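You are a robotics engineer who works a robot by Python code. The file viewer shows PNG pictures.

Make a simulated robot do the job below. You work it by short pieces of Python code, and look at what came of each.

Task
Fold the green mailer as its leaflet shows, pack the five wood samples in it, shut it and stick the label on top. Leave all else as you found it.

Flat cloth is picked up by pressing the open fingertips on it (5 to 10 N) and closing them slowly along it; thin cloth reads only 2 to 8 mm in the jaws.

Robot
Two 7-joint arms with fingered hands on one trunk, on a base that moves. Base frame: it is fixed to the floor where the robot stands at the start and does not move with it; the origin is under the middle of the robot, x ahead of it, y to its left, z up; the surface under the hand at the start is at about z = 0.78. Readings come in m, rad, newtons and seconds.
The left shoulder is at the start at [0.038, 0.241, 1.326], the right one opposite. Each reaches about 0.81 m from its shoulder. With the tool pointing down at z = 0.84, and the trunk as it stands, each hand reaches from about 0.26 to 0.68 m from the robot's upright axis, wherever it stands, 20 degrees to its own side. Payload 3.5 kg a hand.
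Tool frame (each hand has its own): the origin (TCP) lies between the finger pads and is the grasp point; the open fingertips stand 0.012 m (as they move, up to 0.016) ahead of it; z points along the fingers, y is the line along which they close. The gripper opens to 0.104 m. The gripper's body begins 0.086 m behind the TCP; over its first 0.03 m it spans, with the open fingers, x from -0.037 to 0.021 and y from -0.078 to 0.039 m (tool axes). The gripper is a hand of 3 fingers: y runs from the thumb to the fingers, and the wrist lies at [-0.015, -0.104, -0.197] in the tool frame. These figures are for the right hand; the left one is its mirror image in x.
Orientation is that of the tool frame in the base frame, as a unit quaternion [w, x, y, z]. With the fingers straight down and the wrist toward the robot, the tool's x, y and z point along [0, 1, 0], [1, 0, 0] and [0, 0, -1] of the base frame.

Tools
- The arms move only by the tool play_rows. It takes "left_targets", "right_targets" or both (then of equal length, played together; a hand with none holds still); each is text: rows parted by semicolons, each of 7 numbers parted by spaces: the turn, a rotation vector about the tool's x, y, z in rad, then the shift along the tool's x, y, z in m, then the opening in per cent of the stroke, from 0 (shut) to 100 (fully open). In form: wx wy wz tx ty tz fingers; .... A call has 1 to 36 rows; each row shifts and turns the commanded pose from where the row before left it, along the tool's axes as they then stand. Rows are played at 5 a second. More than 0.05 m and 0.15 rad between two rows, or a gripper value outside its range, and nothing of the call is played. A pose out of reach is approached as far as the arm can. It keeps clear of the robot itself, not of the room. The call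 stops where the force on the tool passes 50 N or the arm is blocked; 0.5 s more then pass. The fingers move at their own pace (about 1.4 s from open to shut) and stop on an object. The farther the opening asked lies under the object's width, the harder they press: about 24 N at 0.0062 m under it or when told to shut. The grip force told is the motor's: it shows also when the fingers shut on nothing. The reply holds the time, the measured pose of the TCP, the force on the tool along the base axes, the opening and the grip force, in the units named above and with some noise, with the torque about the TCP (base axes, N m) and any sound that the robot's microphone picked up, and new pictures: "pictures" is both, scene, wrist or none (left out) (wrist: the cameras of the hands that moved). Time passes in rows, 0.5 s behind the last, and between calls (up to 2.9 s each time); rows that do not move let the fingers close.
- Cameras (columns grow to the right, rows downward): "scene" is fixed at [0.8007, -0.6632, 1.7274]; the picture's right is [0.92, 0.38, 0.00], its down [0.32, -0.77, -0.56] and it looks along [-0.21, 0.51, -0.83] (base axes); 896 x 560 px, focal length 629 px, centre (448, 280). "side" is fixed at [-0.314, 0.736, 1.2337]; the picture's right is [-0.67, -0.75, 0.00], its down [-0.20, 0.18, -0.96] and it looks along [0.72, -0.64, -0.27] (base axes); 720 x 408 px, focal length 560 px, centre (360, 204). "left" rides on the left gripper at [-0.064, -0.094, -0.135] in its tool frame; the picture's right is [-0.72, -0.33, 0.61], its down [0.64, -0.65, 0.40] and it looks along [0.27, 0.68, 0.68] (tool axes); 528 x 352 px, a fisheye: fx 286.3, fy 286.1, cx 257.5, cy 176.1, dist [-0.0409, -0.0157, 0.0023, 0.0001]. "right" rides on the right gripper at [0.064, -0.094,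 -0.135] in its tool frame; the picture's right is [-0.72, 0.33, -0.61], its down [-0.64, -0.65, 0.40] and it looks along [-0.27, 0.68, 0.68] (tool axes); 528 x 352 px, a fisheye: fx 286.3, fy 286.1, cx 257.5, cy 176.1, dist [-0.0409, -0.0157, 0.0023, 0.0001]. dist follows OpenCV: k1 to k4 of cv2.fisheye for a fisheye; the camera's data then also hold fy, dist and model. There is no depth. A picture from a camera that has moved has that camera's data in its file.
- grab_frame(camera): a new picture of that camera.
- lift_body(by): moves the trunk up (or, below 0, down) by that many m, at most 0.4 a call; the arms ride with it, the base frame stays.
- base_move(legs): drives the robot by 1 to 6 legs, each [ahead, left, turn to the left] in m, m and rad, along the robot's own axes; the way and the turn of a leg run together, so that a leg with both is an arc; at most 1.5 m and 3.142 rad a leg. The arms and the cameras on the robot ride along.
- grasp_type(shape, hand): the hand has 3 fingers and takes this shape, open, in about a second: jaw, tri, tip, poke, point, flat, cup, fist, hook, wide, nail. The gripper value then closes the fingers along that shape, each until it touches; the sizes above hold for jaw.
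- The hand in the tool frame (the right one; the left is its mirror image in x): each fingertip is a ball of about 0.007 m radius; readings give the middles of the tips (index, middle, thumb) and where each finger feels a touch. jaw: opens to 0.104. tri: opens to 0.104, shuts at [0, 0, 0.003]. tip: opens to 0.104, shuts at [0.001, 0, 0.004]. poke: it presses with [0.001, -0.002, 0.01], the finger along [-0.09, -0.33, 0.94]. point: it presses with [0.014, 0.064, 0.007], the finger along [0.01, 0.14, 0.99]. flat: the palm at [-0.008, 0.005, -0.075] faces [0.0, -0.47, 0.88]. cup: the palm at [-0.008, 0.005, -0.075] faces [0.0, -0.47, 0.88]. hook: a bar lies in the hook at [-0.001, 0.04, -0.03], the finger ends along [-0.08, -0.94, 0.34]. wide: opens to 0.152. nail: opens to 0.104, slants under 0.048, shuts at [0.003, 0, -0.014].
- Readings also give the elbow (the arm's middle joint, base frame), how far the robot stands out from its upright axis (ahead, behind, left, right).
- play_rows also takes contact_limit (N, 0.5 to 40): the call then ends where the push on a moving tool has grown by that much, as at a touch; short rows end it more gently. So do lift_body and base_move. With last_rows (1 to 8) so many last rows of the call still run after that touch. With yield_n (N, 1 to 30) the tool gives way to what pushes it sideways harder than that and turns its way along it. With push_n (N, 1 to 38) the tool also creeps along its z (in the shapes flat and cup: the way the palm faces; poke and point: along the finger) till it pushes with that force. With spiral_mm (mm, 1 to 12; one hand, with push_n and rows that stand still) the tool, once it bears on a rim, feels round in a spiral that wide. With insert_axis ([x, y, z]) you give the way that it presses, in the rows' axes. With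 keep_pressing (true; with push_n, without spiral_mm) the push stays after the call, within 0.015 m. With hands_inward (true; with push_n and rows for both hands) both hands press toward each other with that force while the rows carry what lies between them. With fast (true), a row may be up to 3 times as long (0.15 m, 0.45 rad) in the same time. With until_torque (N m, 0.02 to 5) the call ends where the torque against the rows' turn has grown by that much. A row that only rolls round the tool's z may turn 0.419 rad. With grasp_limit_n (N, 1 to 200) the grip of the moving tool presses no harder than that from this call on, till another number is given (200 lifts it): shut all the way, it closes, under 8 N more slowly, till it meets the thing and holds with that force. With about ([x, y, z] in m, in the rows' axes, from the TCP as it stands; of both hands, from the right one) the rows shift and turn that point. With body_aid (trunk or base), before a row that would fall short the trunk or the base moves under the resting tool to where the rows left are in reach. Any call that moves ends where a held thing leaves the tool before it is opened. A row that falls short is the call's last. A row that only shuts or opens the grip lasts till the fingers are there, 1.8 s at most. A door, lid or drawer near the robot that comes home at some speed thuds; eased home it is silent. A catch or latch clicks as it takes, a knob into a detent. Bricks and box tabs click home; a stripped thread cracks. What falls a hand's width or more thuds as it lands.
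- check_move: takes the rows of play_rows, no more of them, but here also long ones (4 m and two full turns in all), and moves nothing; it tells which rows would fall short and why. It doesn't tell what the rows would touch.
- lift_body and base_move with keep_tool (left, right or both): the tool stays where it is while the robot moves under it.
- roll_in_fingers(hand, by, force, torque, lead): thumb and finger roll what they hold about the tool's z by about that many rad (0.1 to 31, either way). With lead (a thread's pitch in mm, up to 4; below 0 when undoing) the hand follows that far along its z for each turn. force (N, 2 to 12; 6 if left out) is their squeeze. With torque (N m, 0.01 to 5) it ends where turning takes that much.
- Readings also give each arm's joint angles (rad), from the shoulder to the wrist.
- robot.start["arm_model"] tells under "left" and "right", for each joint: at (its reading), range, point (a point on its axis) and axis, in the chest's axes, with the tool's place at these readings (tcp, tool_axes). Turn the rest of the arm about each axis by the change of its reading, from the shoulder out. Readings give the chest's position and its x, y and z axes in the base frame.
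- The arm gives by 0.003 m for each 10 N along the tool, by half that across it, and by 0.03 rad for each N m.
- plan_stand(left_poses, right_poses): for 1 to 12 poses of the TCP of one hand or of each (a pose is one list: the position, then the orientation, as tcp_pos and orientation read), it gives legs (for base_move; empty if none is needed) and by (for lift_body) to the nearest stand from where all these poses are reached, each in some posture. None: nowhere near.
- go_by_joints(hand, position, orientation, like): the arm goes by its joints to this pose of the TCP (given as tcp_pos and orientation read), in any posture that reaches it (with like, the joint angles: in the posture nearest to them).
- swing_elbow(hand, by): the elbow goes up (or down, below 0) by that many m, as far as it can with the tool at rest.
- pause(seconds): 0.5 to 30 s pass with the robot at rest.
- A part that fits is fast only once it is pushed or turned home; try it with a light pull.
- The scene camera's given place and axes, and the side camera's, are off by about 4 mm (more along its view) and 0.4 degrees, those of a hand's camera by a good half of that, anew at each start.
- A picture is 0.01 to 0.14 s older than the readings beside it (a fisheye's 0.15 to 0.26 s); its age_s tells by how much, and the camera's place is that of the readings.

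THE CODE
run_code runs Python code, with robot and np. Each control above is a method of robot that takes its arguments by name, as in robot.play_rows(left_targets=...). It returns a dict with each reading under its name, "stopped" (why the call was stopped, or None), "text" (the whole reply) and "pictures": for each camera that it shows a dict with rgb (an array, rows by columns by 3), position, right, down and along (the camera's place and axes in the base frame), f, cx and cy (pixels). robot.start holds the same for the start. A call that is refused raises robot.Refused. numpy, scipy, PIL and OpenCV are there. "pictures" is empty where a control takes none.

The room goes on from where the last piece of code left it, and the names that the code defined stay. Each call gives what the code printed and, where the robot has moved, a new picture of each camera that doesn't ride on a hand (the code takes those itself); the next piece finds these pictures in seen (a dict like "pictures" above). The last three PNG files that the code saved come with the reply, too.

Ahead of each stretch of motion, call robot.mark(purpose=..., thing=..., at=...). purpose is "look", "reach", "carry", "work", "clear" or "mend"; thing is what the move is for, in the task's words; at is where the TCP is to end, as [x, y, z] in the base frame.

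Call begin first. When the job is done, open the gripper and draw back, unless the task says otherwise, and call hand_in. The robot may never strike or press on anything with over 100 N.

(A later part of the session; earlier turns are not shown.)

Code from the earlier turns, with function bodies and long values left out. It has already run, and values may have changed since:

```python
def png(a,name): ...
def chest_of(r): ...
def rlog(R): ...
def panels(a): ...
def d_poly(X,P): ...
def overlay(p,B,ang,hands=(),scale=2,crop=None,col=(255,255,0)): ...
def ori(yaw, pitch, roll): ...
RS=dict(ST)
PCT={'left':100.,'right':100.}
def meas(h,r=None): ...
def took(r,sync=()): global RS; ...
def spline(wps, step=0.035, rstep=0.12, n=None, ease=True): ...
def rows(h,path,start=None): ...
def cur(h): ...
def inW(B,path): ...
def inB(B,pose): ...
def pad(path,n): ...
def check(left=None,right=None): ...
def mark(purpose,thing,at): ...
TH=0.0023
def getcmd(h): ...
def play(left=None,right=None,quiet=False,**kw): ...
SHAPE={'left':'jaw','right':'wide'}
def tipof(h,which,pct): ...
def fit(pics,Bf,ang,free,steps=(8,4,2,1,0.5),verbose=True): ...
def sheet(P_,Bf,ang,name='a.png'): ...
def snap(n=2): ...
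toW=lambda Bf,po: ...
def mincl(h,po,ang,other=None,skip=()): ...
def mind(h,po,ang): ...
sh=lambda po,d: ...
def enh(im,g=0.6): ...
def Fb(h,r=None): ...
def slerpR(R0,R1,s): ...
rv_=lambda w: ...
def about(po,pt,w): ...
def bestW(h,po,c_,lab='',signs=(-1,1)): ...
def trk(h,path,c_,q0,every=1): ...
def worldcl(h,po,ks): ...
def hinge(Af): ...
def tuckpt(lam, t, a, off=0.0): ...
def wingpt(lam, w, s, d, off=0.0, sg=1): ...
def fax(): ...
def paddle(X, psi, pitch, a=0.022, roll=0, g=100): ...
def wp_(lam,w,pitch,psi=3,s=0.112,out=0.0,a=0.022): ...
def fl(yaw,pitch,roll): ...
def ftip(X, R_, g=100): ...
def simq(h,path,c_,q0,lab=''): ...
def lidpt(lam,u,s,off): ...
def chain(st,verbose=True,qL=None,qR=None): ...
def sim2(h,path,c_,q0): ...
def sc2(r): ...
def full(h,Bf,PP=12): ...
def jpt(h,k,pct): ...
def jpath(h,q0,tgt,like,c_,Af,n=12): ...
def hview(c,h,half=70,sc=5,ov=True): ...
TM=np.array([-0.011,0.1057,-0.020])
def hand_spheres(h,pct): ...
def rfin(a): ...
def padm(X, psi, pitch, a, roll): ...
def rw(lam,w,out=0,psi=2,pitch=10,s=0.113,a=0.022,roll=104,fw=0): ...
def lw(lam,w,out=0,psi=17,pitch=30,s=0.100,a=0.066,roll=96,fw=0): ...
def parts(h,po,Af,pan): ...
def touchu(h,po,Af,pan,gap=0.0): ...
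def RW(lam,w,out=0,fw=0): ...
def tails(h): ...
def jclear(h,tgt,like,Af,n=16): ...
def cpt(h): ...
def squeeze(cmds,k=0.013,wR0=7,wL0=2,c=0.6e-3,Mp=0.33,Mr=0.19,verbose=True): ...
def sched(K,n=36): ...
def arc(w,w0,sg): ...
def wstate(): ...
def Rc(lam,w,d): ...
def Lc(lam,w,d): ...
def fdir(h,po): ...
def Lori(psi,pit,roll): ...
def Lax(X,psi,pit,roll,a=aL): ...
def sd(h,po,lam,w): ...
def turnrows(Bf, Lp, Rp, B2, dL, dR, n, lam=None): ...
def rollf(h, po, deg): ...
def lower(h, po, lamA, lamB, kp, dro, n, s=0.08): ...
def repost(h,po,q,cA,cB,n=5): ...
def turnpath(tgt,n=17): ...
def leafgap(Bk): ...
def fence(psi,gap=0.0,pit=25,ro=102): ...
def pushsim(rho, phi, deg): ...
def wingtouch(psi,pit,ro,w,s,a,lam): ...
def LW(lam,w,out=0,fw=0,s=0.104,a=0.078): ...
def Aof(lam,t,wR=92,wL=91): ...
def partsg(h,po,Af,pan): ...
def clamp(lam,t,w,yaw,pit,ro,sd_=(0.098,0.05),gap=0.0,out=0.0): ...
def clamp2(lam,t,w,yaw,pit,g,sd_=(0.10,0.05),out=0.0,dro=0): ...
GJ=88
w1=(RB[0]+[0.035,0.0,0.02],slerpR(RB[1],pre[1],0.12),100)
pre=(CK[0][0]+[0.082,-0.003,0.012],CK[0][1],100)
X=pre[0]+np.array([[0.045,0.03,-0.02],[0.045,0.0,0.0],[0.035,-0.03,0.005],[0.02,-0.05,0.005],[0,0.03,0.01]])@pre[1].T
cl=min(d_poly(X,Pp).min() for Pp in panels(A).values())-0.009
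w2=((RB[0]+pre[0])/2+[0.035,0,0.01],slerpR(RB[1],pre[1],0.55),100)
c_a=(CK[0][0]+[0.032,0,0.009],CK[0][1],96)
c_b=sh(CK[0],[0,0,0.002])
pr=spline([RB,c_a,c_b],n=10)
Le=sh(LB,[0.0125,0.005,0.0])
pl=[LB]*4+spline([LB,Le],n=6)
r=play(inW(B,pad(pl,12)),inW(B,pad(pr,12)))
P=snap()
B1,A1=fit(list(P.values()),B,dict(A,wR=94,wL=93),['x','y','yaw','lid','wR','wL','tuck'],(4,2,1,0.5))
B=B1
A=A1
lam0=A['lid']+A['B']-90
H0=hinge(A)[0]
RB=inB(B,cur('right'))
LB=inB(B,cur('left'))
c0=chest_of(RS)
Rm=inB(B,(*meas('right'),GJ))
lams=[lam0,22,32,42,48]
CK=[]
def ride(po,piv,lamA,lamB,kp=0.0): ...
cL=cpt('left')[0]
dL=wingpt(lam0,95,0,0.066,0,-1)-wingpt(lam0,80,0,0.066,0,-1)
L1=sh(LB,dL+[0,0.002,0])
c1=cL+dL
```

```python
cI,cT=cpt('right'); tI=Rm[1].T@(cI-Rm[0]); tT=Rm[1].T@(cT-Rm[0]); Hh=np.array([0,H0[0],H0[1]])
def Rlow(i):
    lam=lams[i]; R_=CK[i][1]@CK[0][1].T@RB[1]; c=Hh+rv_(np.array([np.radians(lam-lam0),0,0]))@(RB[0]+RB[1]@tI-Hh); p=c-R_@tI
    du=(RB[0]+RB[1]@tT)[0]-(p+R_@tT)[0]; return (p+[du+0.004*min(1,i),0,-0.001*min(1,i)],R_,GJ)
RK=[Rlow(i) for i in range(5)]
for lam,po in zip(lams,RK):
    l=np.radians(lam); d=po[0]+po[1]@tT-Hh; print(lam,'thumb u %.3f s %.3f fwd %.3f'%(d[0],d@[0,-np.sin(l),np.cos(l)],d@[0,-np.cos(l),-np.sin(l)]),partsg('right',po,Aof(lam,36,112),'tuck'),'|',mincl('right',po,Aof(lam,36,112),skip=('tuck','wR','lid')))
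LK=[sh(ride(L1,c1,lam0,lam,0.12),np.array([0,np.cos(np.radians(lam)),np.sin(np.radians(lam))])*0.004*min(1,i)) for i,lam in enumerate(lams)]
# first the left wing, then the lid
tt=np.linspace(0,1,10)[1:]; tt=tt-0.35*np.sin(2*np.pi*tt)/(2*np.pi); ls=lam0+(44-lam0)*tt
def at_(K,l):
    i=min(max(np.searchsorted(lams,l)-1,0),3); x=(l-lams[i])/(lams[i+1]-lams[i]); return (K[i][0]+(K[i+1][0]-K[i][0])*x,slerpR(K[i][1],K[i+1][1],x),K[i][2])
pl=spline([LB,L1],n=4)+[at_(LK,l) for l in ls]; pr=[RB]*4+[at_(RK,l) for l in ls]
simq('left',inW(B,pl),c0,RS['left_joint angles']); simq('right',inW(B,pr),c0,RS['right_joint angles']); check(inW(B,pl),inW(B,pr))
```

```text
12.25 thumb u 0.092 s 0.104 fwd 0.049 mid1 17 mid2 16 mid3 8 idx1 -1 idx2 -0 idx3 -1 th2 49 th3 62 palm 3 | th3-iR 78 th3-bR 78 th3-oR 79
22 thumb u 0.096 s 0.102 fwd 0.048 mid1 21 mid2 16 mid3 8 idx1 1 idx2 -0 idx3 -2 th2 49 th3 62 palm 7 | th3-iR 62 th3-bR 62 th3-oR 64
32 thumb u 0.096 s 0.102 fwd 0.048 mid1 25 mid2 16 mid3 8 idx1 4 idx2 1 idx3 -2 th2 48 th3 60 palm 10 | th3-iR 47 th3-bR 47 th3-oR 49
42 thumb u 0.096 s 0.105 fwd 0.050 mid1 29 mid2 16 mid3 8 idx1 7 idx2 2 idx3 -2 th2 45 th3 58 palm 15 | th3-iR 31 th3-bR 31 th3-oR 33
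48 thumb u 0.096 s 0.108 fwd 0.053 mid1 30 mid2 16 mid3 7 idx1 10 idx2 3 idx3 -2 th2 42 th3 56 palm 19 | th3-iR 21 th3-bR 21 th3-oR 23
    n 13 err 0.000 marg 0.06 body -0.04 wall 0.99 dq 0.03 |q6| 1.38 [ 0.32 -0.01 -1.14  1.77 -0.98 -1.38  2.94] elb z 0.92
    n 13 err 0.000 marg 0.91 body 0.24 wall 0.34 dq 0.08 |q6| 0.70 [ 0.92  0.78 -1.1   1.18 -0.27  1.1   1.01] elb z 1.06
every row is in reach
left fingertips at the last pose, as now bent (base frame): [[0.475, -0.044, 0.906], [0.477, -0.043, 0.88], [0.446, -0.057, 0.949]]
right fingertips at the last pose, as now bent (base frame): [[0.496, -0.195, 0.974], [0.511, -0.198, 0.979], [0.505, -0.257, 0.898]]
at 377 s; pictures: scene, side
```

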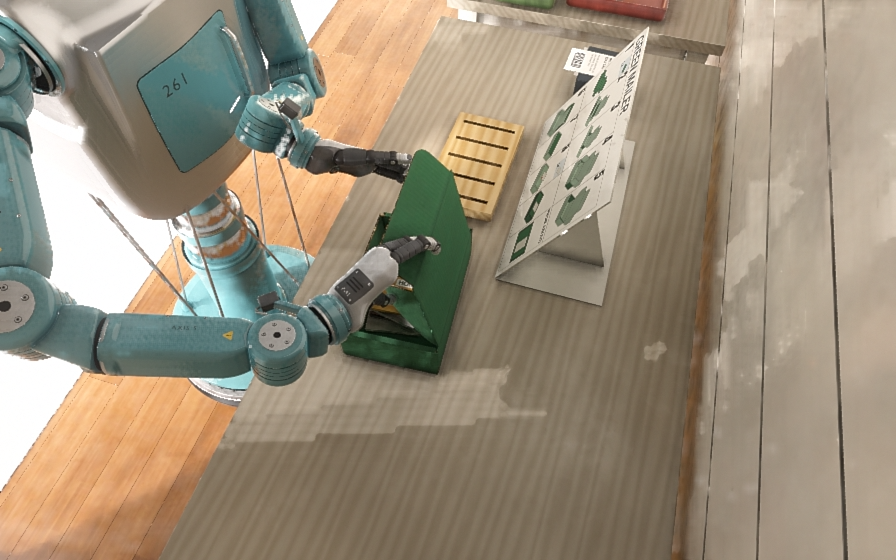

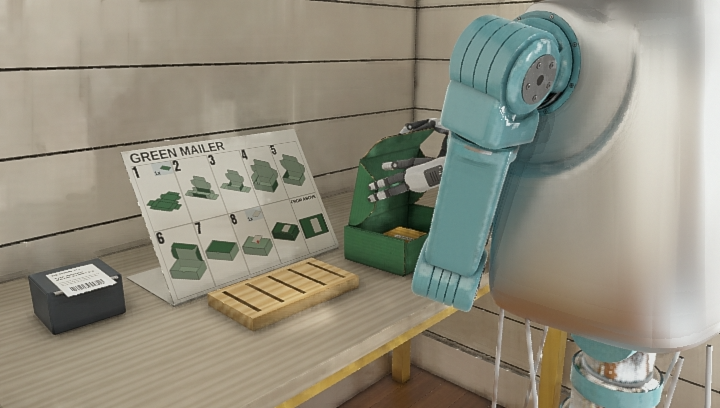

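```python
mark('work','left wing of the mailer lid',B.W(L1[0]))
r=play(inW(B,pl[:4]))
P=snap(); B1,A1=fit(list(P.values()),B,dict(A,wL=93),['x','y','yaw','lid','wR','wL','tuck'],(2,1,0.5))
Bk_=B; B=B1; print('F box L',Fb('left'),'R',Fb('right')); wstate(); B=Bk_
png(np.concatenate([enh(overlay(P[c],B1,A1,(),3,(0,40,440,330)),0.8) for c in('left','right')]),'b.png')
```

```text
t 378.0 stopped: None
  left p [ 0.4696 -0.1315  0.9794] dcmd mm [-1.7  0.7 -0.2] drot [-0.001 -0.004  0.005] F [-0.8, 2.0, 0.0] T [0.04, -0.02, 0.08] w 0.0003 0.1
     q [0.499, -0.019, -1.122, 1.887, -0.747, -1.555, 2.813] elbow [0.185, 0.147, 0.9381] wall 1.00
  right p [ 0.557  -0.2193  0.9849] dcmd mm [-0.6  1.   2.2] drot [-0.005 -0.001 -0.001] F [-0.2, -2.1, 1.2] T [0.03, 0.04, 0.02] w 0.0872 0.9
     q [1.178, 0.829, -1.285, 1.344, -0.356, 0.691, 1.557] elbow [0.2263, -0.5112, 1.1121] wall 0.34
  * left_touch : [[-0.0109, 0.0918, -0.0211], [0.0113, 0.102, -0.0157], None]
     rel [array([ 1.2, -5. ,  5. ]), array([ 0.1, -3.8,  4.1]), None]
  * right_touch : [[0.0087, 0.0445, 0.0055], None, [0.0008, -0.0449, 0.0073]]
     rel [array([ 2.7, -4.8,  2. ]), None, array([1.1, 5.4, 4.9])]
fit [ 0.5191 -0.1515] 9.2 shift mm -0.25 -0.25 {'B': 90.0, 'wR': 115.5, 'F': 85, 'eFR': 92, 'eBR': 91, 'oR': 90, 'iR': 180, 'lid': 12.2, 'tuck': 35.5, 'wL': 98, 'eBL': 90, 'eFL': 90, 'oL': 90, 'iL': 180} cost 2207
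F box L [-2.1 -0.5  0. ] R [ 2.  -0.5  1.2]
right [0.0393 0.0411 0.2324] s 0.1603 fwd 0.0040 out -0.0737
right [0.0939 0.0086 0.169 ] s 0.1052 fwd 0.0492 out -0.0191
left [-0.1084 -0.0003  0.1795] s 0.1174 fwd 0.0557 out -0.0046
left [-0.1087  0.0009  0.1545] s 0.0927 fwd 0.0598 out -0.0043
at 378 s; pictures: scene, side, b.png
```

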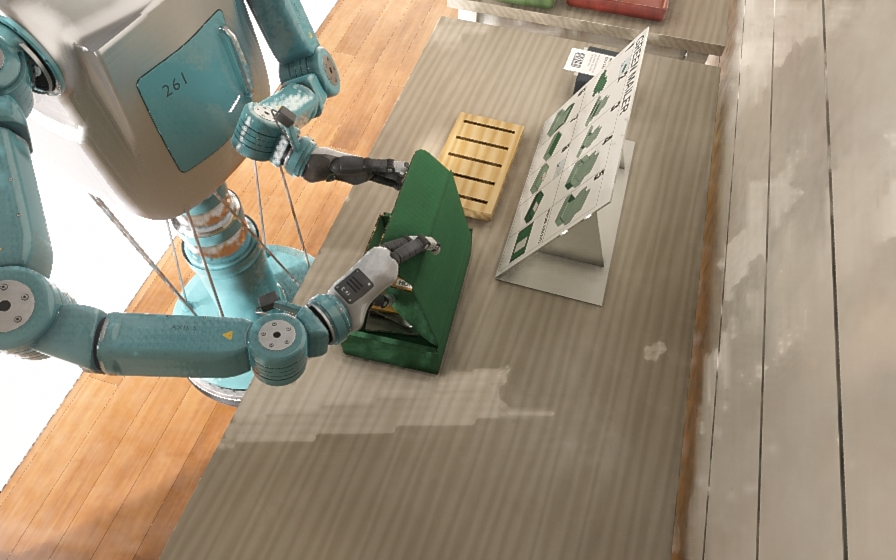

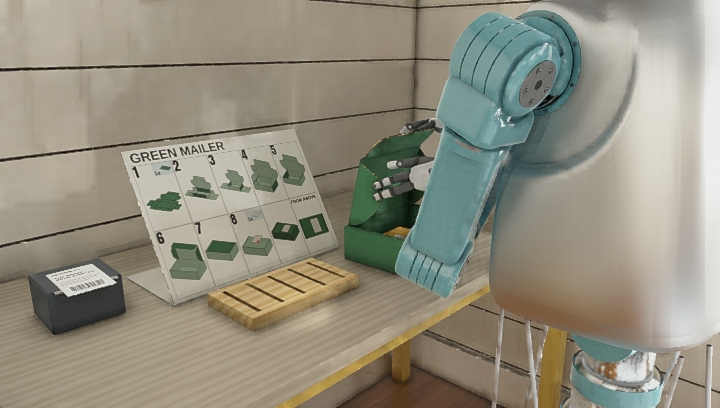

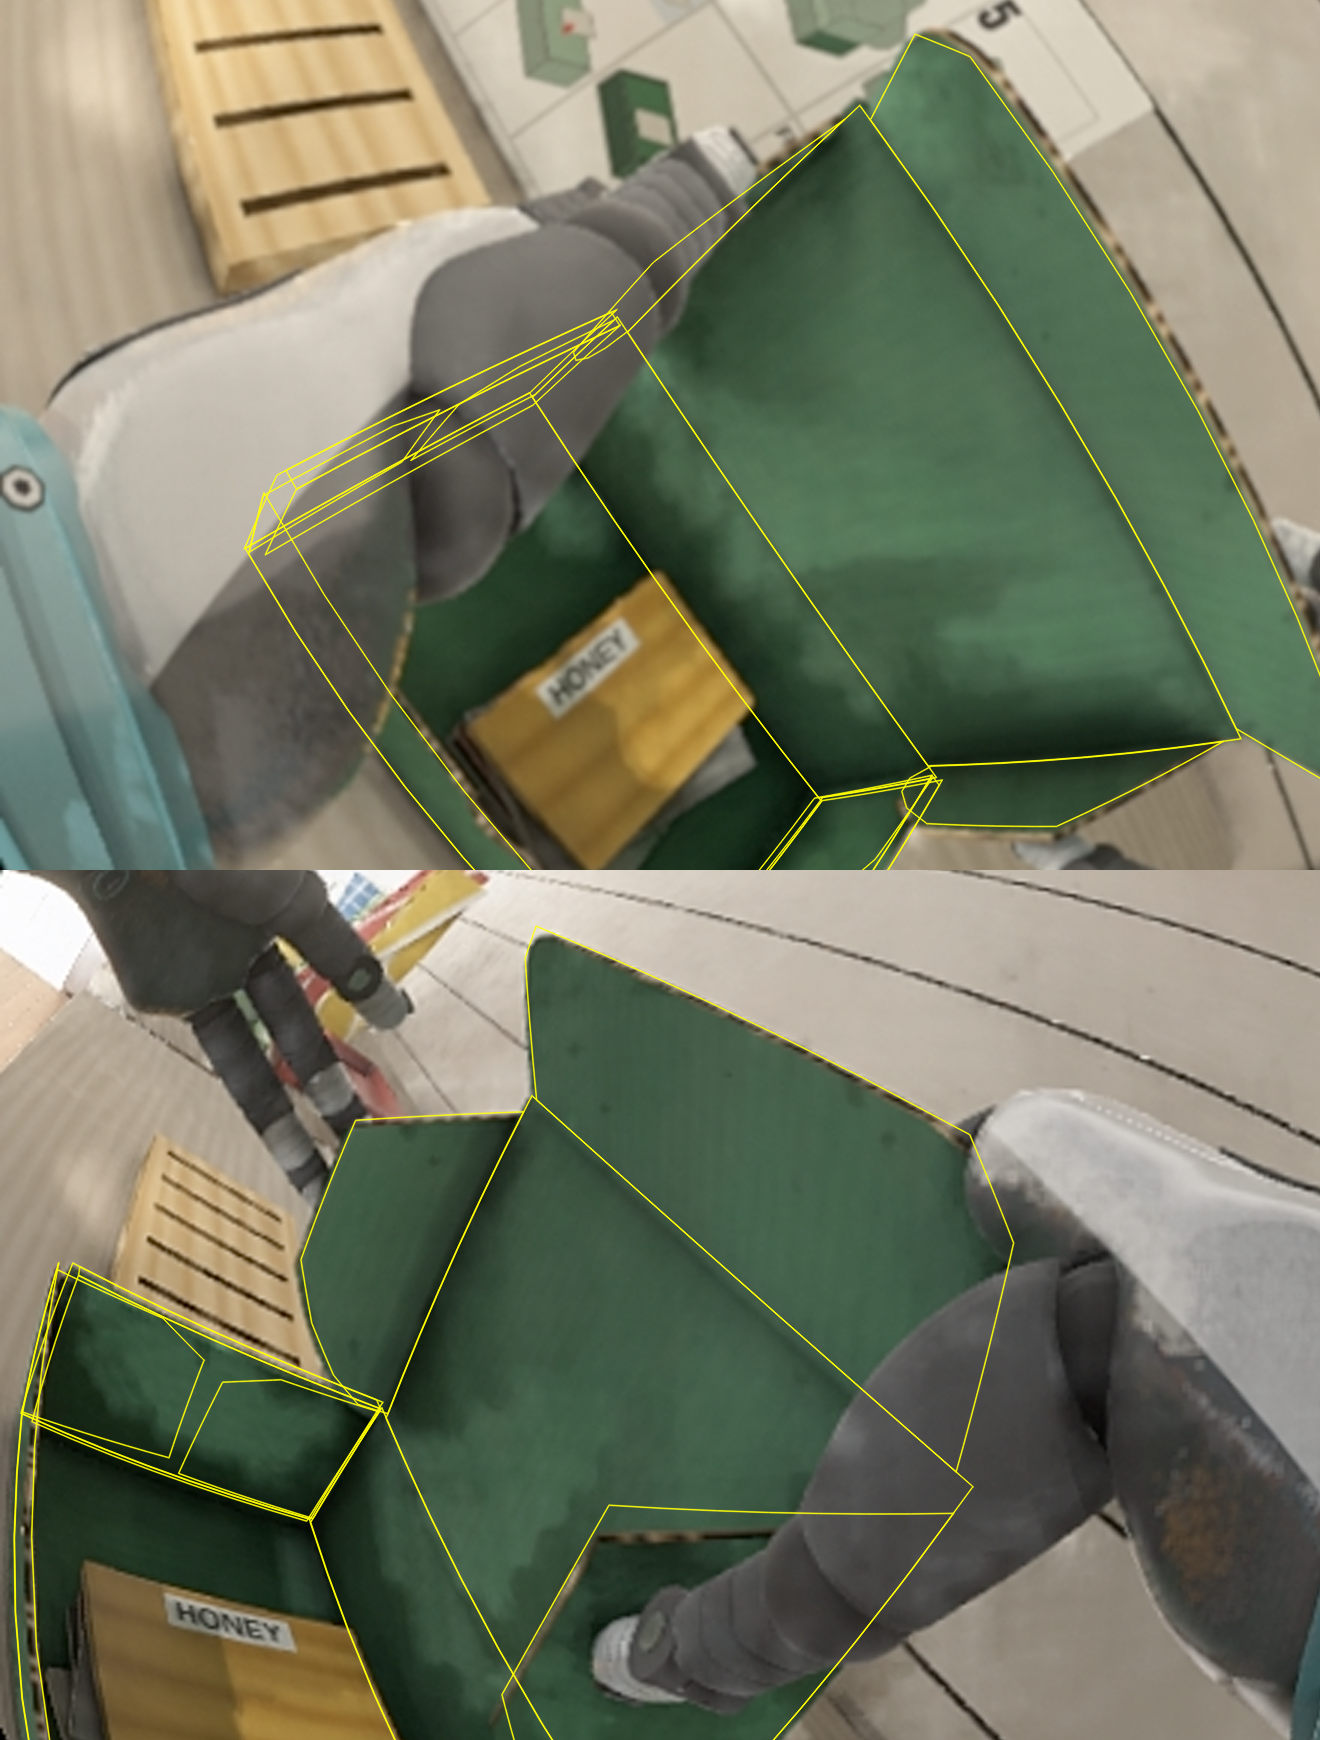

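```python
pl2=[sh(at_(LK,l),np.array([0,np.cos(np.radians(l)),np.sin(np.radians(l))])*0.003*min(1,(l-lam0)/8)) for l in ls]; pr2=pr[4:]
mark('work','lid of the mailer, wings going inside',B.W(pr2[-1][0]))
r=play(inW(B,pl2),inW(B,pr2))
P=snap(); B1,A1=fit(list(P.values()),B,dict(A,wL=95,wR=110,lid=43),['x','y','yaw','lid','wR','wL','tuck'],(4,2,1,0.5))
B=B1; A=A1; lam0=A['lid']+A['B']-90; print('F box L',Fb('left'),'R',Fb('right')); wstate()
sheet(P,B1,A1)
```

```text
t 380.6 stopped: None
  left p [ 0.444  -0.1371  0.9255] dcmd mm [ 0.2 -0.4  0.4] drot [0.003 0.006 0.003] F [0.1, 1.1, -0.3] T [-0.04, 0.04, 0.03] w 0.0959 0.1
     q [0.412, 0.019, -1.225, 1.775, -0.901, -1.471, 2.995] elbow [0.1607, 0.1591, 0.9268] wall 1.02
  right p [ 0.5008 -0.2315  0.9389] dcmd mm [-0.7  1.   3. ] drot [ 0.001 -0.002 -0.005] F [2.2, -1.1, 1.4] T [0.06, 0.02, -0.07] w 0.0867 0.6
     q [0.916, 0.787, -1.093, 1.201, -0.272, 1.091, 1.016] elbow [0.2034, -0.4993, 1.063] wall 0.36
  * left_touch : [[-0.0108, 0.093, -0.0234], [0.0114, 0.1009, -0.0158], None]
     rel [array([ 0.4, -3.9,  3.7]), array([ 1.3, -4.6,  3.8]), None]
  * right_touch : [[0.0076, 0.0489, 0.0062], None, [-0.0006, -0.0456, 0.0066]]
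     rel [array([ 2.8, -4. ,  2.8]), None, array([-0.2,  5.5,  3.6])]
fit [ 0.5232 -0.1531] 6.6 shift mm 2.0 3.5 {'B': 90.0, 'wR': 110, 'F': 85, 'eFR': 92, 'eBR': 91, 'oR': 90, 'iR': 180, 'lid': 43, 'tuck': 34.0, 'wL': 96, 'eBL': 90, 'eFL': 90, 'oL': 90, 'iL': 180} cost 2902
F box L [-1.1  0.2 -0.3] R [1.3 2.1 1.4]
right [ 0.0386 -0.0346  0.1928] s 0.1624 fwd 0.0039 out -0.0744
right [ 0.0985 -0.0293  0.1194] s 0.1051 fwd 0.0500 out -0.0145
left [-0.1102 -0.035   0.1285] s 0.1157 fwd 0.0480 out -0.0028
left [-0.1076 -0.0322  0.1041] s 0.0959 fwd 0.0626 out -0.0054
at 381 s; pictures: scene, side, a.png
```

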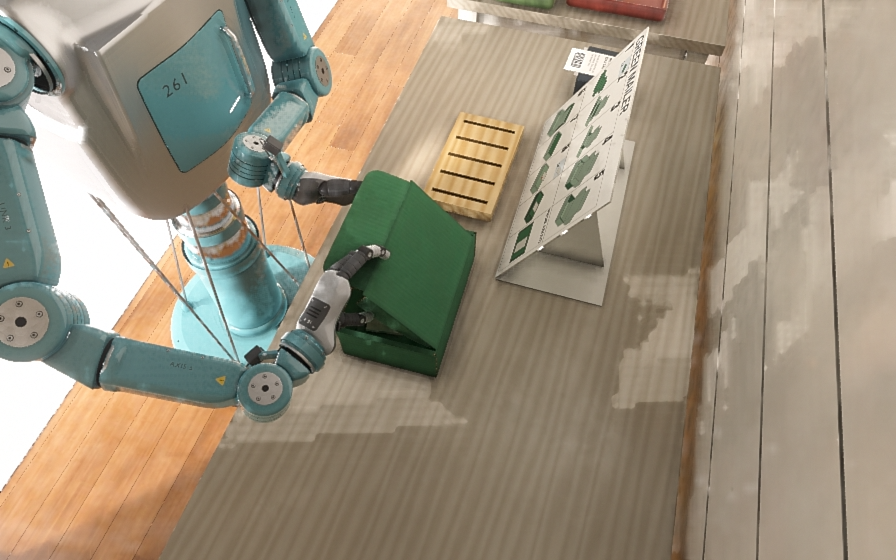

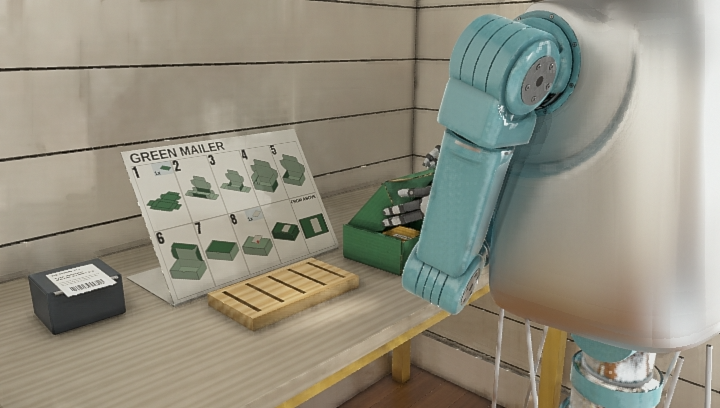

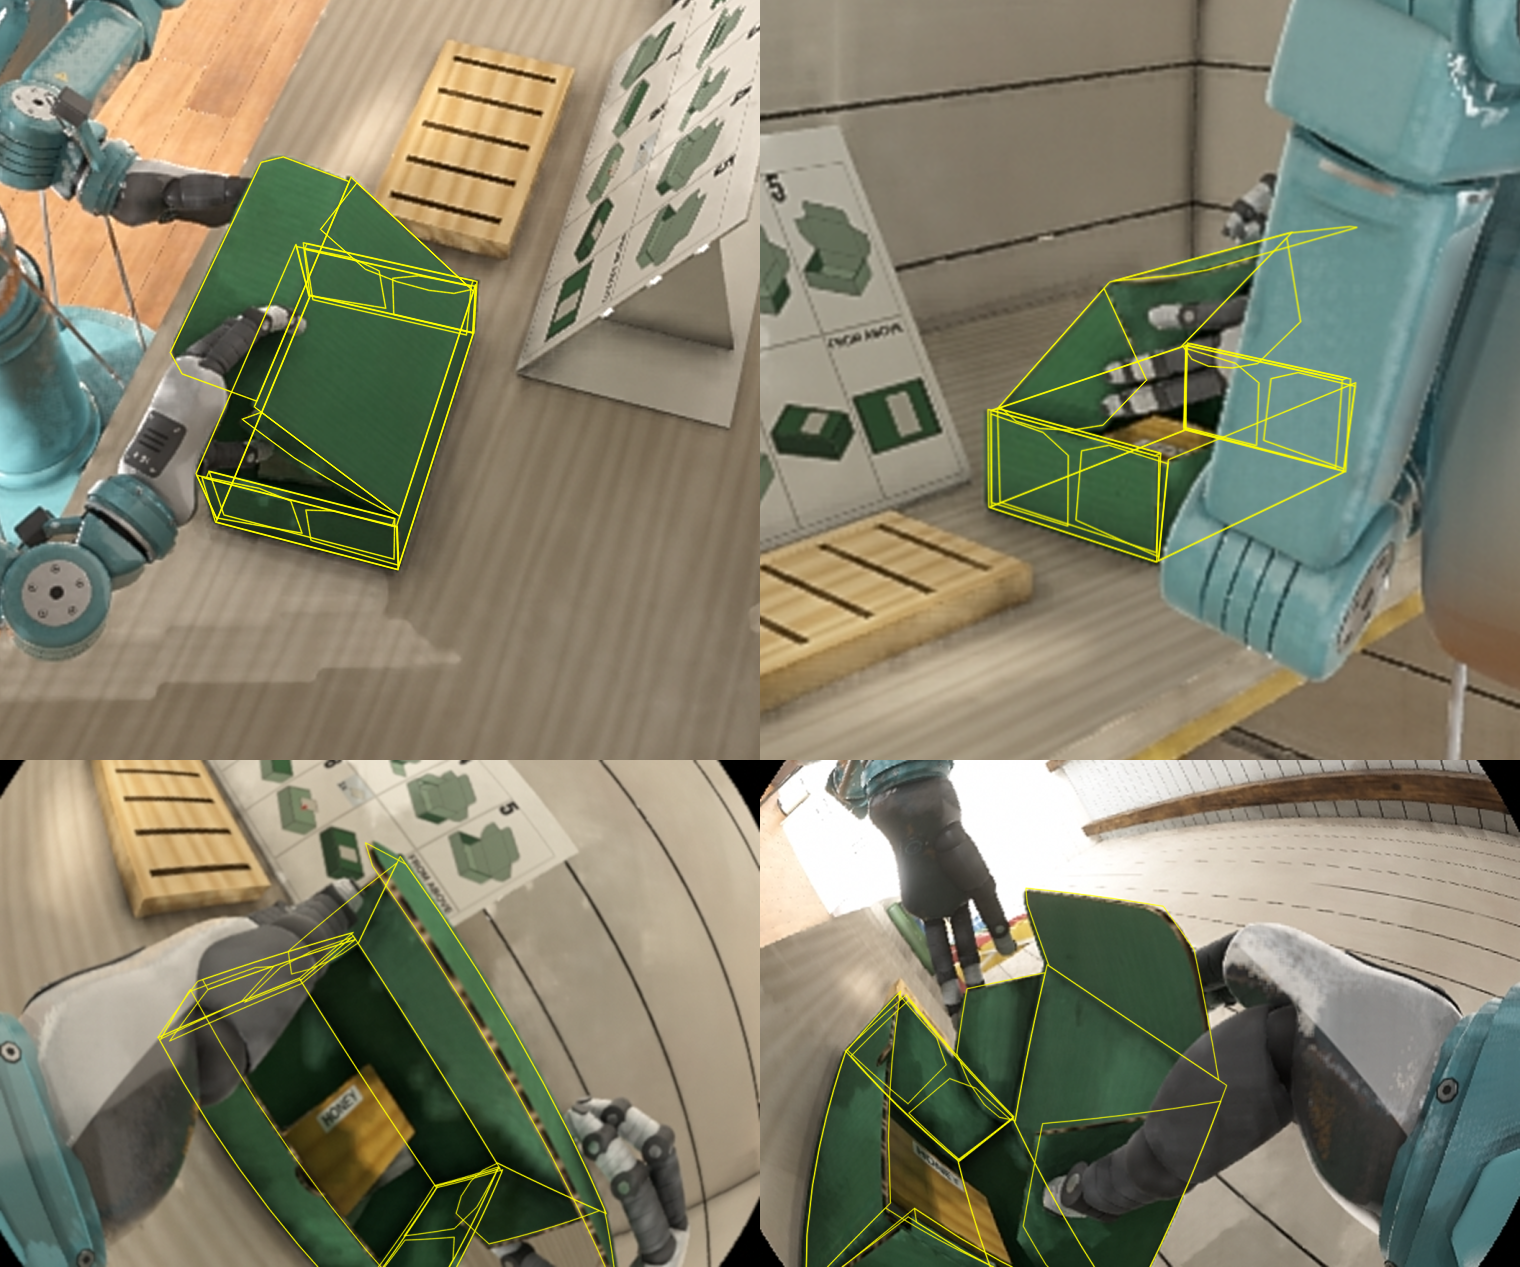

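```python
H0=hinge(A)[0]; Hh=np.array([0,H0[0],H0[1]]); c0=chest_of(RS); RB=inB(B,cur('right')); LB=inB(B,cur('left')); Rm=inB(B,(*meas('right'),GJ))
def Ltip(X,psi,pit,ro): R_=Lori(psi,pit,ro); return (np.array(X,float)-R_@(TM*[-1,1,1]),R_,100)
def LT(lam,t,psi,pit,ro,u=-0.01,a=0.044,off=0.0): return Ltip(np.r_[u,tuckpt(lam,t,a,0.0082+off)],psi,pit,ro)
cL=cpt('left')[1]
def leftway(psi,p0,p1,ro):
    k0=LT(55,36,psi,p0,ro); a=about(sh(LB,[-0.04,0.0,0.012]),cL,[0,0,-0.12]); b=Ltip([-0.14,-0.075,0.19],(psi+0)*0.55,(p0+20)/2,50+ro/2); c=sh(k0,[-0.04,0,0.025])
    return [LB,a,b,c,k0],[k0,LT(57,65,psi,(2*p0+p1)/3,ro),LT(60,102,psi,p1,ro),LT(70,97,psi,p1,ro)]
for psi,p0,p1,ro in[(40,25,12,0),(50,25,12,0),(60,25,12,0),(50,30,22,0),(60,30,22,0),(50,25,15,20),(50,25,15,-15)]:
    w1_,w2_=leftway(psi,p0,p1,ro); pa=inW(B,spline(w1_,rstep=0.14)); pb=inW(B,spline(w2_,n=6))
    q,r1_=sim2('left',pa,c0,RS['left_joint angles']); q2,r2_=sim2('left',pb,c0,q)
    print(psi,p0,p1,ro,len(pa),r1_[:3].round(2),q.round(1),r2_[:3].round(2),q2.round(1),robot.check_move(left_targets=rows('left',pa+pb))['text'].split('\n')[0][:90])
    print('      ',parts('left',w2_[0],Aof(55,36),'tuck'),'|',parts('left',w2_[-1],Aof(70,97),'tuck'),'|',mincl('left',w2_[-1],Aof(70,97),skip=('tuck',)))
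```

```text
40 25 12 0 22 [ 0.    0.01 -0.04] [ 1.   0.4 -1.6  2.3 -0.  -1.5  1.3] [0.   0.27 0.  ] [ 0.8  0.4 -1.8  1.9 -0.6 -1.1  1.6] left hand would fall short: row 7, 8, 9, 10 (row 7: the arm would meet the robot's body; s
       mid1 20 mid2 9 mid3 0 idx 2 th 45 palm 53 | mid1 35 mid2 16 mid3 0 idx 22 th 74 palm 72 | mid3-F 4 mid3-lid 37 th1-table 65
50 25 12 0 23 [ 0.01  0.01 -0.04] [ 1.1  0.5 -1.7  2.3  0.1 -1.2  1.3] [0.   0.25 0.03] [ 0.8  0.5 -1.7  1.9 -0.6 -0.8  1.6] left hand would fall short: row 8, 9, 10 (row 8: the arm would meet the robot's body; shor
       mid1 19 mid2 9 mid3 0 idx 2 th 45 palm 46 | mid1 29 mid2 13 mid3 0 idx 23 th 73 palm 59 | mid3-F 4 mid3-lid 37 palm-eFL 60
60 25 12 0 24 [ 0.01  0.01 -0.03] [ 1.3  0.6 -1.8  2.3  0.2 -0.9  1.2] [0.   0.28 0.06] [ 0.8  0.6 -1.6  1.9 -0.6 -0.5  1.4] left hand would fall short: row 11, 12 (row 11: joint 4 at its end (1 is at the shoulder);
       mid1 19 mid2 9 mid3 0 idx 2 th 42 palm 39 | mid1 23 mid2 10 mid3 0 idx 24 th 71 palm 43 | mid3-F 4 mid3-lid 36 palm-eFL 45
50 30 22 0 23 [ 0.01  0.01 -0.03] [ 1.2  0.5 -1.7  2.3  0.2 -1.2  1.2] [0.   0.23 0.04] [ 1.   0.5 -1.8  2.  -0.3 -1.   1.4] left hand would fall short: row 8, 9, 10 (row 8: the arm would meet the robot's body; shor
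       mid1 23 mid2 10 mid3 0 idx 3 th 46 palm 52 | mid1 30 mid2 13 mid3 0 idx 24 th 75 palm 59 | mid3-F 4 mid3-lid 35 palm-eFL 69
60 30 22 0 24 [ 0.02  0.01 -0.02] [ 1.4  0.6 -1.8  2.3  0.3 -1.   1.1] [0.   0.27 0.07] [ 1.   0.6 -1.8  2.  -0.2 -0.7  1.2] left hand would fall short: row 11, 12 (row 11: joint 4 at its end (1 is at the shoulder);
       mid1 22 mid2 10 mid3 0 idx 3 th 44 palm 46 | mid1 23 mid2 11 mid3 0 idx 24 th 73 palm 45 | mid3-F 4 mid2-lid 33 palm-wL 55
50 25 15 20 20 [ 0.01  0.01 -0.04] [ 1.1  0.5 -1.6  2.3  0.1 -1.2  1.5] [0.   0.25 0.03] [ 0.8  0.5 -1.7  2.  -0.5 -0.8  1.7] left hand would fall short: row 7, 8, 9 (row 7: the arm would meet the robot's body; short
       mid1 19 mid2 8 mid3 0 idx 9 th 50 palm 45 | mid1 29 mid2 13 mid3 0 idx 23 th 76 palm 59 | mid3-F 4 mid3-lid 36 palm-eFL 62
50 25 15 -15 25 [ 0.01  0.01 -0.03] [ 1.2  0.5 -1.8  2.3  0.  -1.2  1.1] [0.   0.25 0.03] [ 0.9  0.5 -1.8  2.  -0.5 -0.9  1.3] left hand would fall short: row 9, 10, 11 (row 9: the arm would meet the robot's body; sho
       mid1 19 mid2 9 mid3 0 idx -3 th 41 palm 46 | mid1 30 mid2 14 mid3 0 idx 22 th 69 palm 59 | mid3-F 4 mid3-lid 36 palm-eFL 63
at 381 s; pictures: scene, side
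```

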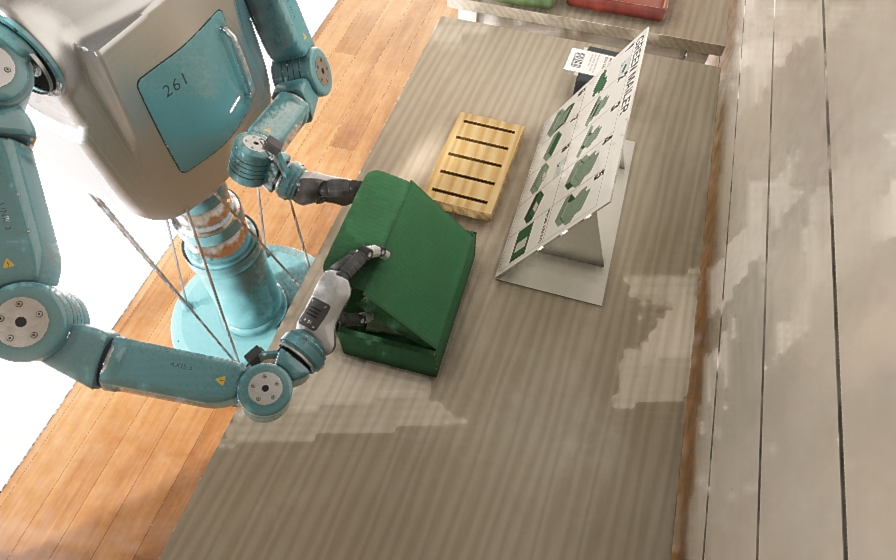

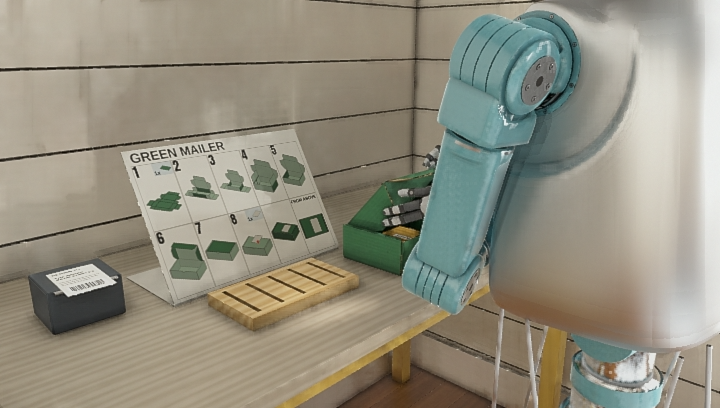

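```python
def hold(yaw,pit,u=0.0,z=0.058,g=0,lam=56,ro=0):
    R_=ori(yaw,pit,ro); po=(np.array([u,0.16,z]),R_,g); Pn=panels(Aof(lam,60)); N,C,r=hand_spheres('right',g)
    for i in range(60):
        X=po[0]+C@R_.T; d=np.min([d_poly(X,Pn[k]) for k in('B','lid','tuck','bR')],0)-r-TH/2
        if d.min()<1e-4: break
        po=sh(po,[0,-d.min(),0])
    return po,N[d.argmin()],X[d.argmin()]
for yaw,pit in[(-45,75),(-55,75),(-45,85),(-60,85),(-60,68),(-30,85)]:
    po,n_,c=hold(yaw,pit); print(yaw,pit,po[0],n_,c,partsg('right',po,Aof(56,60),'lid'),worldcl('right',toW(B,po),[])); bestW('right',toW(B,po),c0,'    ')
def leftway(psi,p0,p1,ro,b,c):
    k0=LT(55,36,psi,p0,ro); a=about(sh(LB,[-0.04,0.012,0.008]),cL,[0,0,-0.18])
    return [LB,a,Ltip(*b),Ltip(*c),k0],[k0,LT(57,65,psi,(2*p0+p1)/3,ro),LT(60,102,psi,p1,ro),LT(70,97,psi,p1,ro)]
for b,c in[(([-0.145,-0.015,0.16],38,14,55),([-0.075,-0.06,0.195],52,16,20)),(([-0.14,-0.0,0.165],45,10,55),([-0.07,-0.055,0.195],55,14,20))]:
    w1_,w2_=leftway(57,20,14,0,b,c); pa=spline(w1_,rstep=0.14); pb=spline(w2_,n=6)
    q,r1_=sim2('left',inW(B,pa),c0,RS['left_joint angles']); q2,r2_=sim2('left',inW(B,pb),c0,q)
    print(len(pa),r1_[:3].round(2),q.round(1),r2_[:3].round(2),q2.round(1),robot.check_move(left_targets=rows('left',inW(B,pa+pb)))['text'].split('\n')[0][:120])
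    print([round(1e3*mind('left',po,Aof(43+12*min(1,i/8),36,92,91))) for i,po in enumerate(pa)])
```

```text
-45 75 [0.     0.1211 0.058 ] cam [ 0.0478 -0.0228  0.1697] mid1 64 mid2 54 mid3 51 idx1 42 idx2 37 idx3 37 th2 5 th3 11 palm 38 idx2-leaflet 70
     -1 [ 1.1  0.1 -0.8  0.7  1.4 -0.8 -0.9] m0.54 b0.15 | +1 [ 1.3  0.2 -1.6  0.7 -1.   0.5  2.1] m0.63 b0.17
-55 75 [0.     0.1113 0.058 ] th2 [0.0256 0.088  0.0834] mid1 52 mid2 43 mid3 41 idx1 31 idx2 24 idx3 24 th2 0 th3 4 palm 37 mid1-leaflet 71
     -1 [ 1.1  0.1 -0.7  0.5  1.5 -0.9 -1.3] m0.43 b0.14 | +1 [ 1.4  0.1 -2.1  0.5 -0.1  0.7  1.6] m0.42 b0.16
-45 85 [0.    0.11  0.058] th2 [0.0159 0.0881 0.0829] mid1 56 mid2 45 mid3 41 idx1 35 idx2 28 idx3 28 th2 0 th3 1 palm 47 mid1-leaflet 67
     -1 [ 1.2  0.1 -1.   0.7  1.3 -0.9 -0.7] m0.53 b0.15 | +1 [ 1.5  0.2 -2.   0.7 -0.8  0.5  2.3] m0.56 b0.17
-60 85 [0.     0.1051 0.058 ] th2 [0.0187 0.0897 0.0767] mid1 46 mid2 37 mid3 36 idx1 25 idx2 18 idx3 18 th2 0 th3 1 palm 49 mid1-leaflet 64
     -1 none | +1 none
-60 68 [0.     0.1359 0.058 ] cam [0.0943 0.0029 0.1524] mid1 72 mid2 65 mid3 64 idx1 48 idx2 46 idx3 46 th2 20 th3 30 palm 43 mid1-leaflet 68
     -1 none | +1 none
-30 85 [0.     0.1132 0.058 ] th2 [0.0097 0.088  0.0829] mid1 63 mid2 50 mid3 43 idx1 43 idx2 36 idx3 35 th2 0 th3 1 palm 45 idx1-leaflet 68
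     -1 [ 1.   0.1 -0.8  0.9  0.8 -0.9 -0.3] m0.53 b0.14 | +1 [ 0.9  0.  -0.5  0.9 -2.5  1.   2.7] m0.27 b0.12
21 [ 0.    0.04 -0.01] [ 1.3  0.6 -1.9  2.3 -0.1 -0.9  1.4] [0.   0.3  0.05] [ 1.   0.6 -1.8  1.9 -0.6 -0.7  1.6] every row is in reach
[11, 23, 29, 35, 40, 44, 46, 45, 41, 33, 24, 18, 14, 13, 17, 20, 22, 20, 14, 7, 0]
21 [ 0.    0.04 -0.01] [ 1.4  0.6 -2.   2.3 -0.1 -0.9  1.5] [0.   0.3  0.05] [ 1.1  0.5 -2.   1.9 -0.6 -0.8  1.7] every row is in reach
[11, 23, 29, 36, 41, 46, 49, 50, 48, 42, 34, 28, 23, 18, 18, 20, 22, 19, 14, 7, 0]
at 381 s; pictures: scene, side
```

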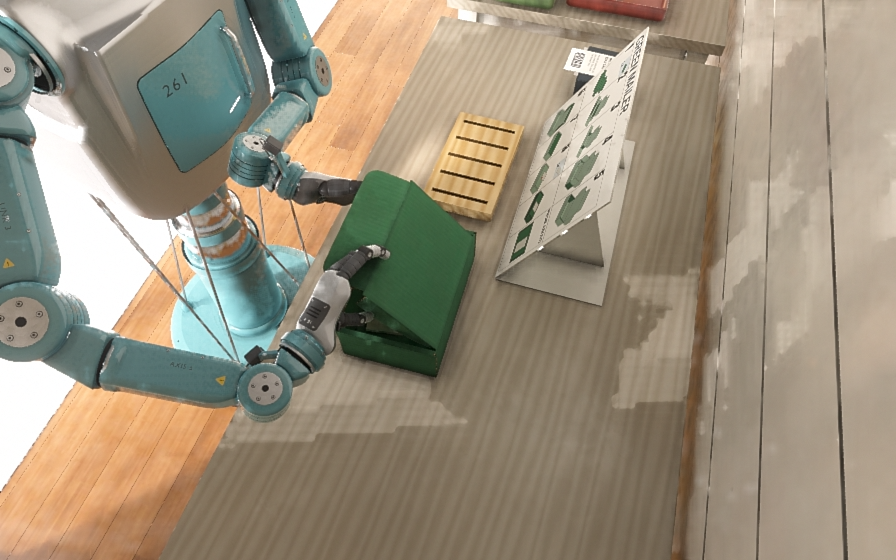

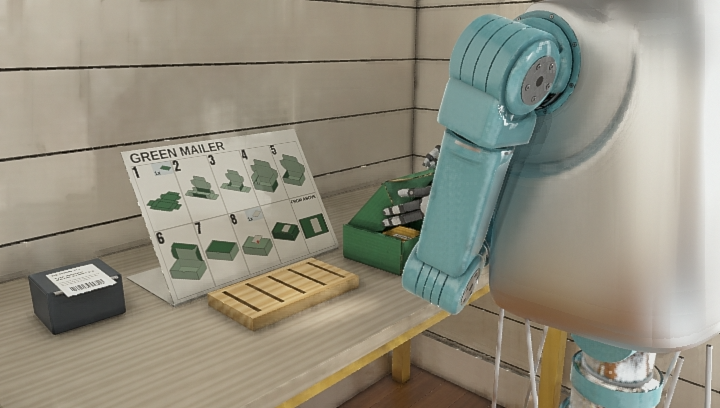

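```python
cI=cpt('right')[0]; tIc=tipof('right','idx',GJ)+[0,-0.001,0]; print(Rm[0]+Rm[1]@tIc, np.r_[0,tuckpt(43,34,0.008,0.0082)], np.degrees(rlog(ori(-60,35,-17).T@RB[1])))
def Rtip(lam,yaw,pit,ro,d=(0,0,0),g=GJ,t=35):
    R_=ori(yaw,pit,ro); po=(np.r_[0.042,tuckpt(lam,t,0.008,0.03)]-R_@tIc,R_,g); N,C,r=hand_spheres('right',g); Pn=panels(Aof(lam,t)); nn=np.r_[0,tuckpt(lam,t,0,1)-tuckpt(lam,t,0,0)]; k=np.char.startswith(np.array(N),'th')==False
    for i in range(20):
        X=(po[0]+C@R_.T)[k]; dd=(np.minimum(d_poly(X,Pn['tuck']),d_poly(X,Pn['lid']))-r[k]-TH/2).min(); po=sh(po,-nn*dd)
    return sh(po,d)
offR=RB[0]+RB[1]@tIc-(lambda po:po[0]+po[1]@tIc)(Rtip(43,-60,35,-17)); print('off',offR)
K1=Rtip(49,-60,43,-17,[0.002,0,-0.003]); K2=Rtip(55,-60,52,-15,[0.004,0,-0.002])
HP,n_,cH=hold(-42,85,u=-0.008,z=0.056,g=4); print(HP[0],n_,cH)
K3=Rtip(55,-58,62,-6,[0.004,0.02,0.025]); K4=(np.array([0.035,0.075,0.175]),ori(-50,78,0),50); K5=(HP[0]+[0.002,0.016,0.04],HP[1],10); K6=sh(HP,[0,0.007,0.006])
for lam,po in[(49,K1),(55,K2),(55,K3)]: print(lam,partsg('right',po,Aof(lam,35,91),'wR').split('idx3')[1],mincl('right',po,Aof(lam,35,91),skip=('tuck','wR','lid')))
w1_,w2_=leftway(57,20,14,0,([-0.145,-0.015,0.16],38,14,55),([-0.07,-0.06,0.195],52,16,20))
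UL=0.003
Lland=LT(55,35,57,20,0,UL); Ltake=LT(55.5,47,57,20,0,UL,off=-0.001); w1_[-1]=Lland
pa=spline(w1_,n=20)+spline([Lland,Ltake],n=2,ease=False)
pr1=[RB]+spline([RB,K1,K2],n=10); pr1=pad(pr1,22)
pr2=spline([K2,K3,K4,K5,K6,HP],rstep=0.12,step=0.03); print(len(pr2))
for po in pr2: print(mincl('right',po,Aof(55.5,47,91),Ltake),'|',worldcl('right',toW(B,po),[]))
print(min(float(mincl('left',a_,Aof(55,35),b_,skip=tuple(panels(A))).split('other ')[1].split()[0]) for a_,b_ in zip(pa,pr1)))
q=trk('right',inW(B,pr1[:11]+pr2),c0,RS['right_joint angles'],5)
print(robot.check_move(left_targets=rows('left',inW(B,pa)),right_targets=rows('right',inW(B,pr1)))['text'].split('\n')[0]); print(robot.check_move(right_targets=rows('right',inW(B,pr1[:11]+pr2)))['text'].split('\n')[0])
```

```text
[ 0.0404 -0.0347  0.1967] [ 0.     -0.0323  0.1994] [-0.6821  1.6518  0.4732]
off [-0.0006 -0.0016 -0.0049]
[-0.008   0.1131  0.056 ] th2 [0.0078 0.0892 0.0807]
49  58 th2 13 th3 -0 palm 51 th3-bR 24 th3-iR 24 th3-oR 25
55  59 th2 29 th3 12 palm 60 th3-bR 24 th3-oR 24 th3-iR 26
55  70 th2 38 th3 22 palm 90 th3-bR 64 th3-oR 64 th3-iR 65
14
idx3-lid 10 idx3-tuck 10 th3-wR 16 | mid3-leaflet 256
th3-wR 20 th3-tuck 21 idx3-lid 21 | mid3-leaflet 256
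th3-tuck 18 th3-wR 22 th3-lid 23 | mid3-leaflet 253
th3-tuck 13 th3-wR 14 th3-lid 14 | mid3-leaflet 244
th3-lid -5 th3-wR -5 th3-tuck 3 | mid3-leaflet 222
th3-lid 13 th3-wR 18 th2-tuck 25 | mid3-leaflet 190
th3-lid 35 th3-wR 49 th2-tuck 60 | mid2-leaflet 156
th3-lid 51 th3-wR 74 th3-B 80 | mid2-leaflet 130
th3-lid 54 th3-B 65 th3-wR 90 | mid2-leaflet 104
th3-lid 46 th3-B 47 cam-tuck 83 | mid1-leaflet 81
th3-B 37 th3-lid 37 cam-tuck 68 | mid1-leaflet 64
th3-B 29 th3-lid 29 cam-tuck 54 | mid1-leaflet 59
th2-B 14 th2-lid 14 cam-tuck 37 | mid1-leaflet 57
th2-B 0 th2-lid 0 cam-tuck 20 | mid1-leaflet 58
41.0
   0 [ 0.92  0.78 -1.1   1.18 -0.27  1.1   1.01] e 0.0001 m 0.91 body 0.24 [ 0.2  -0.5   1.06]
   5 [ 0.96  0.89 -1.16  1.35 -0.37  0.96  1.12] e 0.0000 m 1.05 body 0.26 [ 0.19 -0.52  1.08]
   10 [ 1.03  0.97 -1.26  1.48 -0.48  0.84  1.29] e 0.0000 m 1.03 body 0.27 [ 0.18 -0.54  1.1 ]
   15 [ 1.44  0.94 -1.59  1.62 -0.86  0.55  2.06] e 0.0000 m 0.90 body 0.26 [ 0.22 -0.53  1.16]
   20 [ 1.58  0.28 -1.83  0.88 -1.01  0.58  2.49] e 0.0001 m 0.51 body 0.19 [ 0.33 -0.37  1.17]
   24 [ 1.43  0.16 -1.85  0.69 -1.01  0.52  2.46] e 0.0000 m 0.54 body 0.16 [ 0.33 -0.33  1.13]
Traceback (most recent call last):
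  File "code330", line 21, in <module>
    print(robot.check_move(left_targets=rows('left',inW(B,pa)),right_targets=rows('right',inW(B,pr1)))['text'].split('\n')[0]); print(robot.check_move(right_targets=rows('right',inW(B,pr1[:11]+pr2)))['text'].split('\n')[0])
          ~~~~~~~~~~~~~~~~^^^^^^^^^^^^^^^^^^^^^^^^^^^^^^^^^^^^^^^^^^^^^^^^^^^^^^^^^^^^^^^^^^^^^^^^^^^^
Refused: give rows for one hand, or as many for the one as for the other
at 381 s; pictures: none, as the robot has not moved
```

```python
K1=Rtip(49,-60,44,-17,[0.004,-0.001,-0.004]); K2=Rtip(55,-60,52,-15,[0.005,-0.001,-0.004])
K3=Rtip(55,-58,62,-6,[0.008,0.02,0.025]); K4=(np.array([0.07,0.045,0.185]),ori(-52,75,0),65); K4b=(np.array([0.02,0.11,0.15]),ori(-45,83,0),25)
pr2=spline([K2,K3,K4,K4b,K5,K6,HP],rstep=0.12,step=0.03); print(len(pr2))
print([round(1e3*mind('right',po,Aof(55.5,47,91))) for po in pr2])
pr1=pad([RB]+spline([RB,K1,K2],n=10),len(pa)); print(len(pa))
print(robot.check_move(left_targets=rows('left',inW(B,pa)),right_targets=rows('right',inW(B,pr1)))['text'].split('\n')[0]); print(robot.check_move(right_targets=rows('right',inW(B,pr1[:11]+pr2)))['text'].split('\n')[0])
print([round(1e3*mind('left',po,Aof(43+12*min(1,max(0,i-1)/9),35,92,91))) for i,po in enumerate(pa)])
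```

```text
15
[8, 19, 22, 19, 6, 16, 37, 50, 56, 55, 46, 37, 28, 14, 0]
23
every row is in reach
every row is in reach
[12, 26, 31, 36, 40, 43, 45, 43, 38, 31, 23, 17, 13, 13, 17, 20, 22, 19, 14, 7, 0, -6, -8]
at 381 s; pictures: scene, side
```

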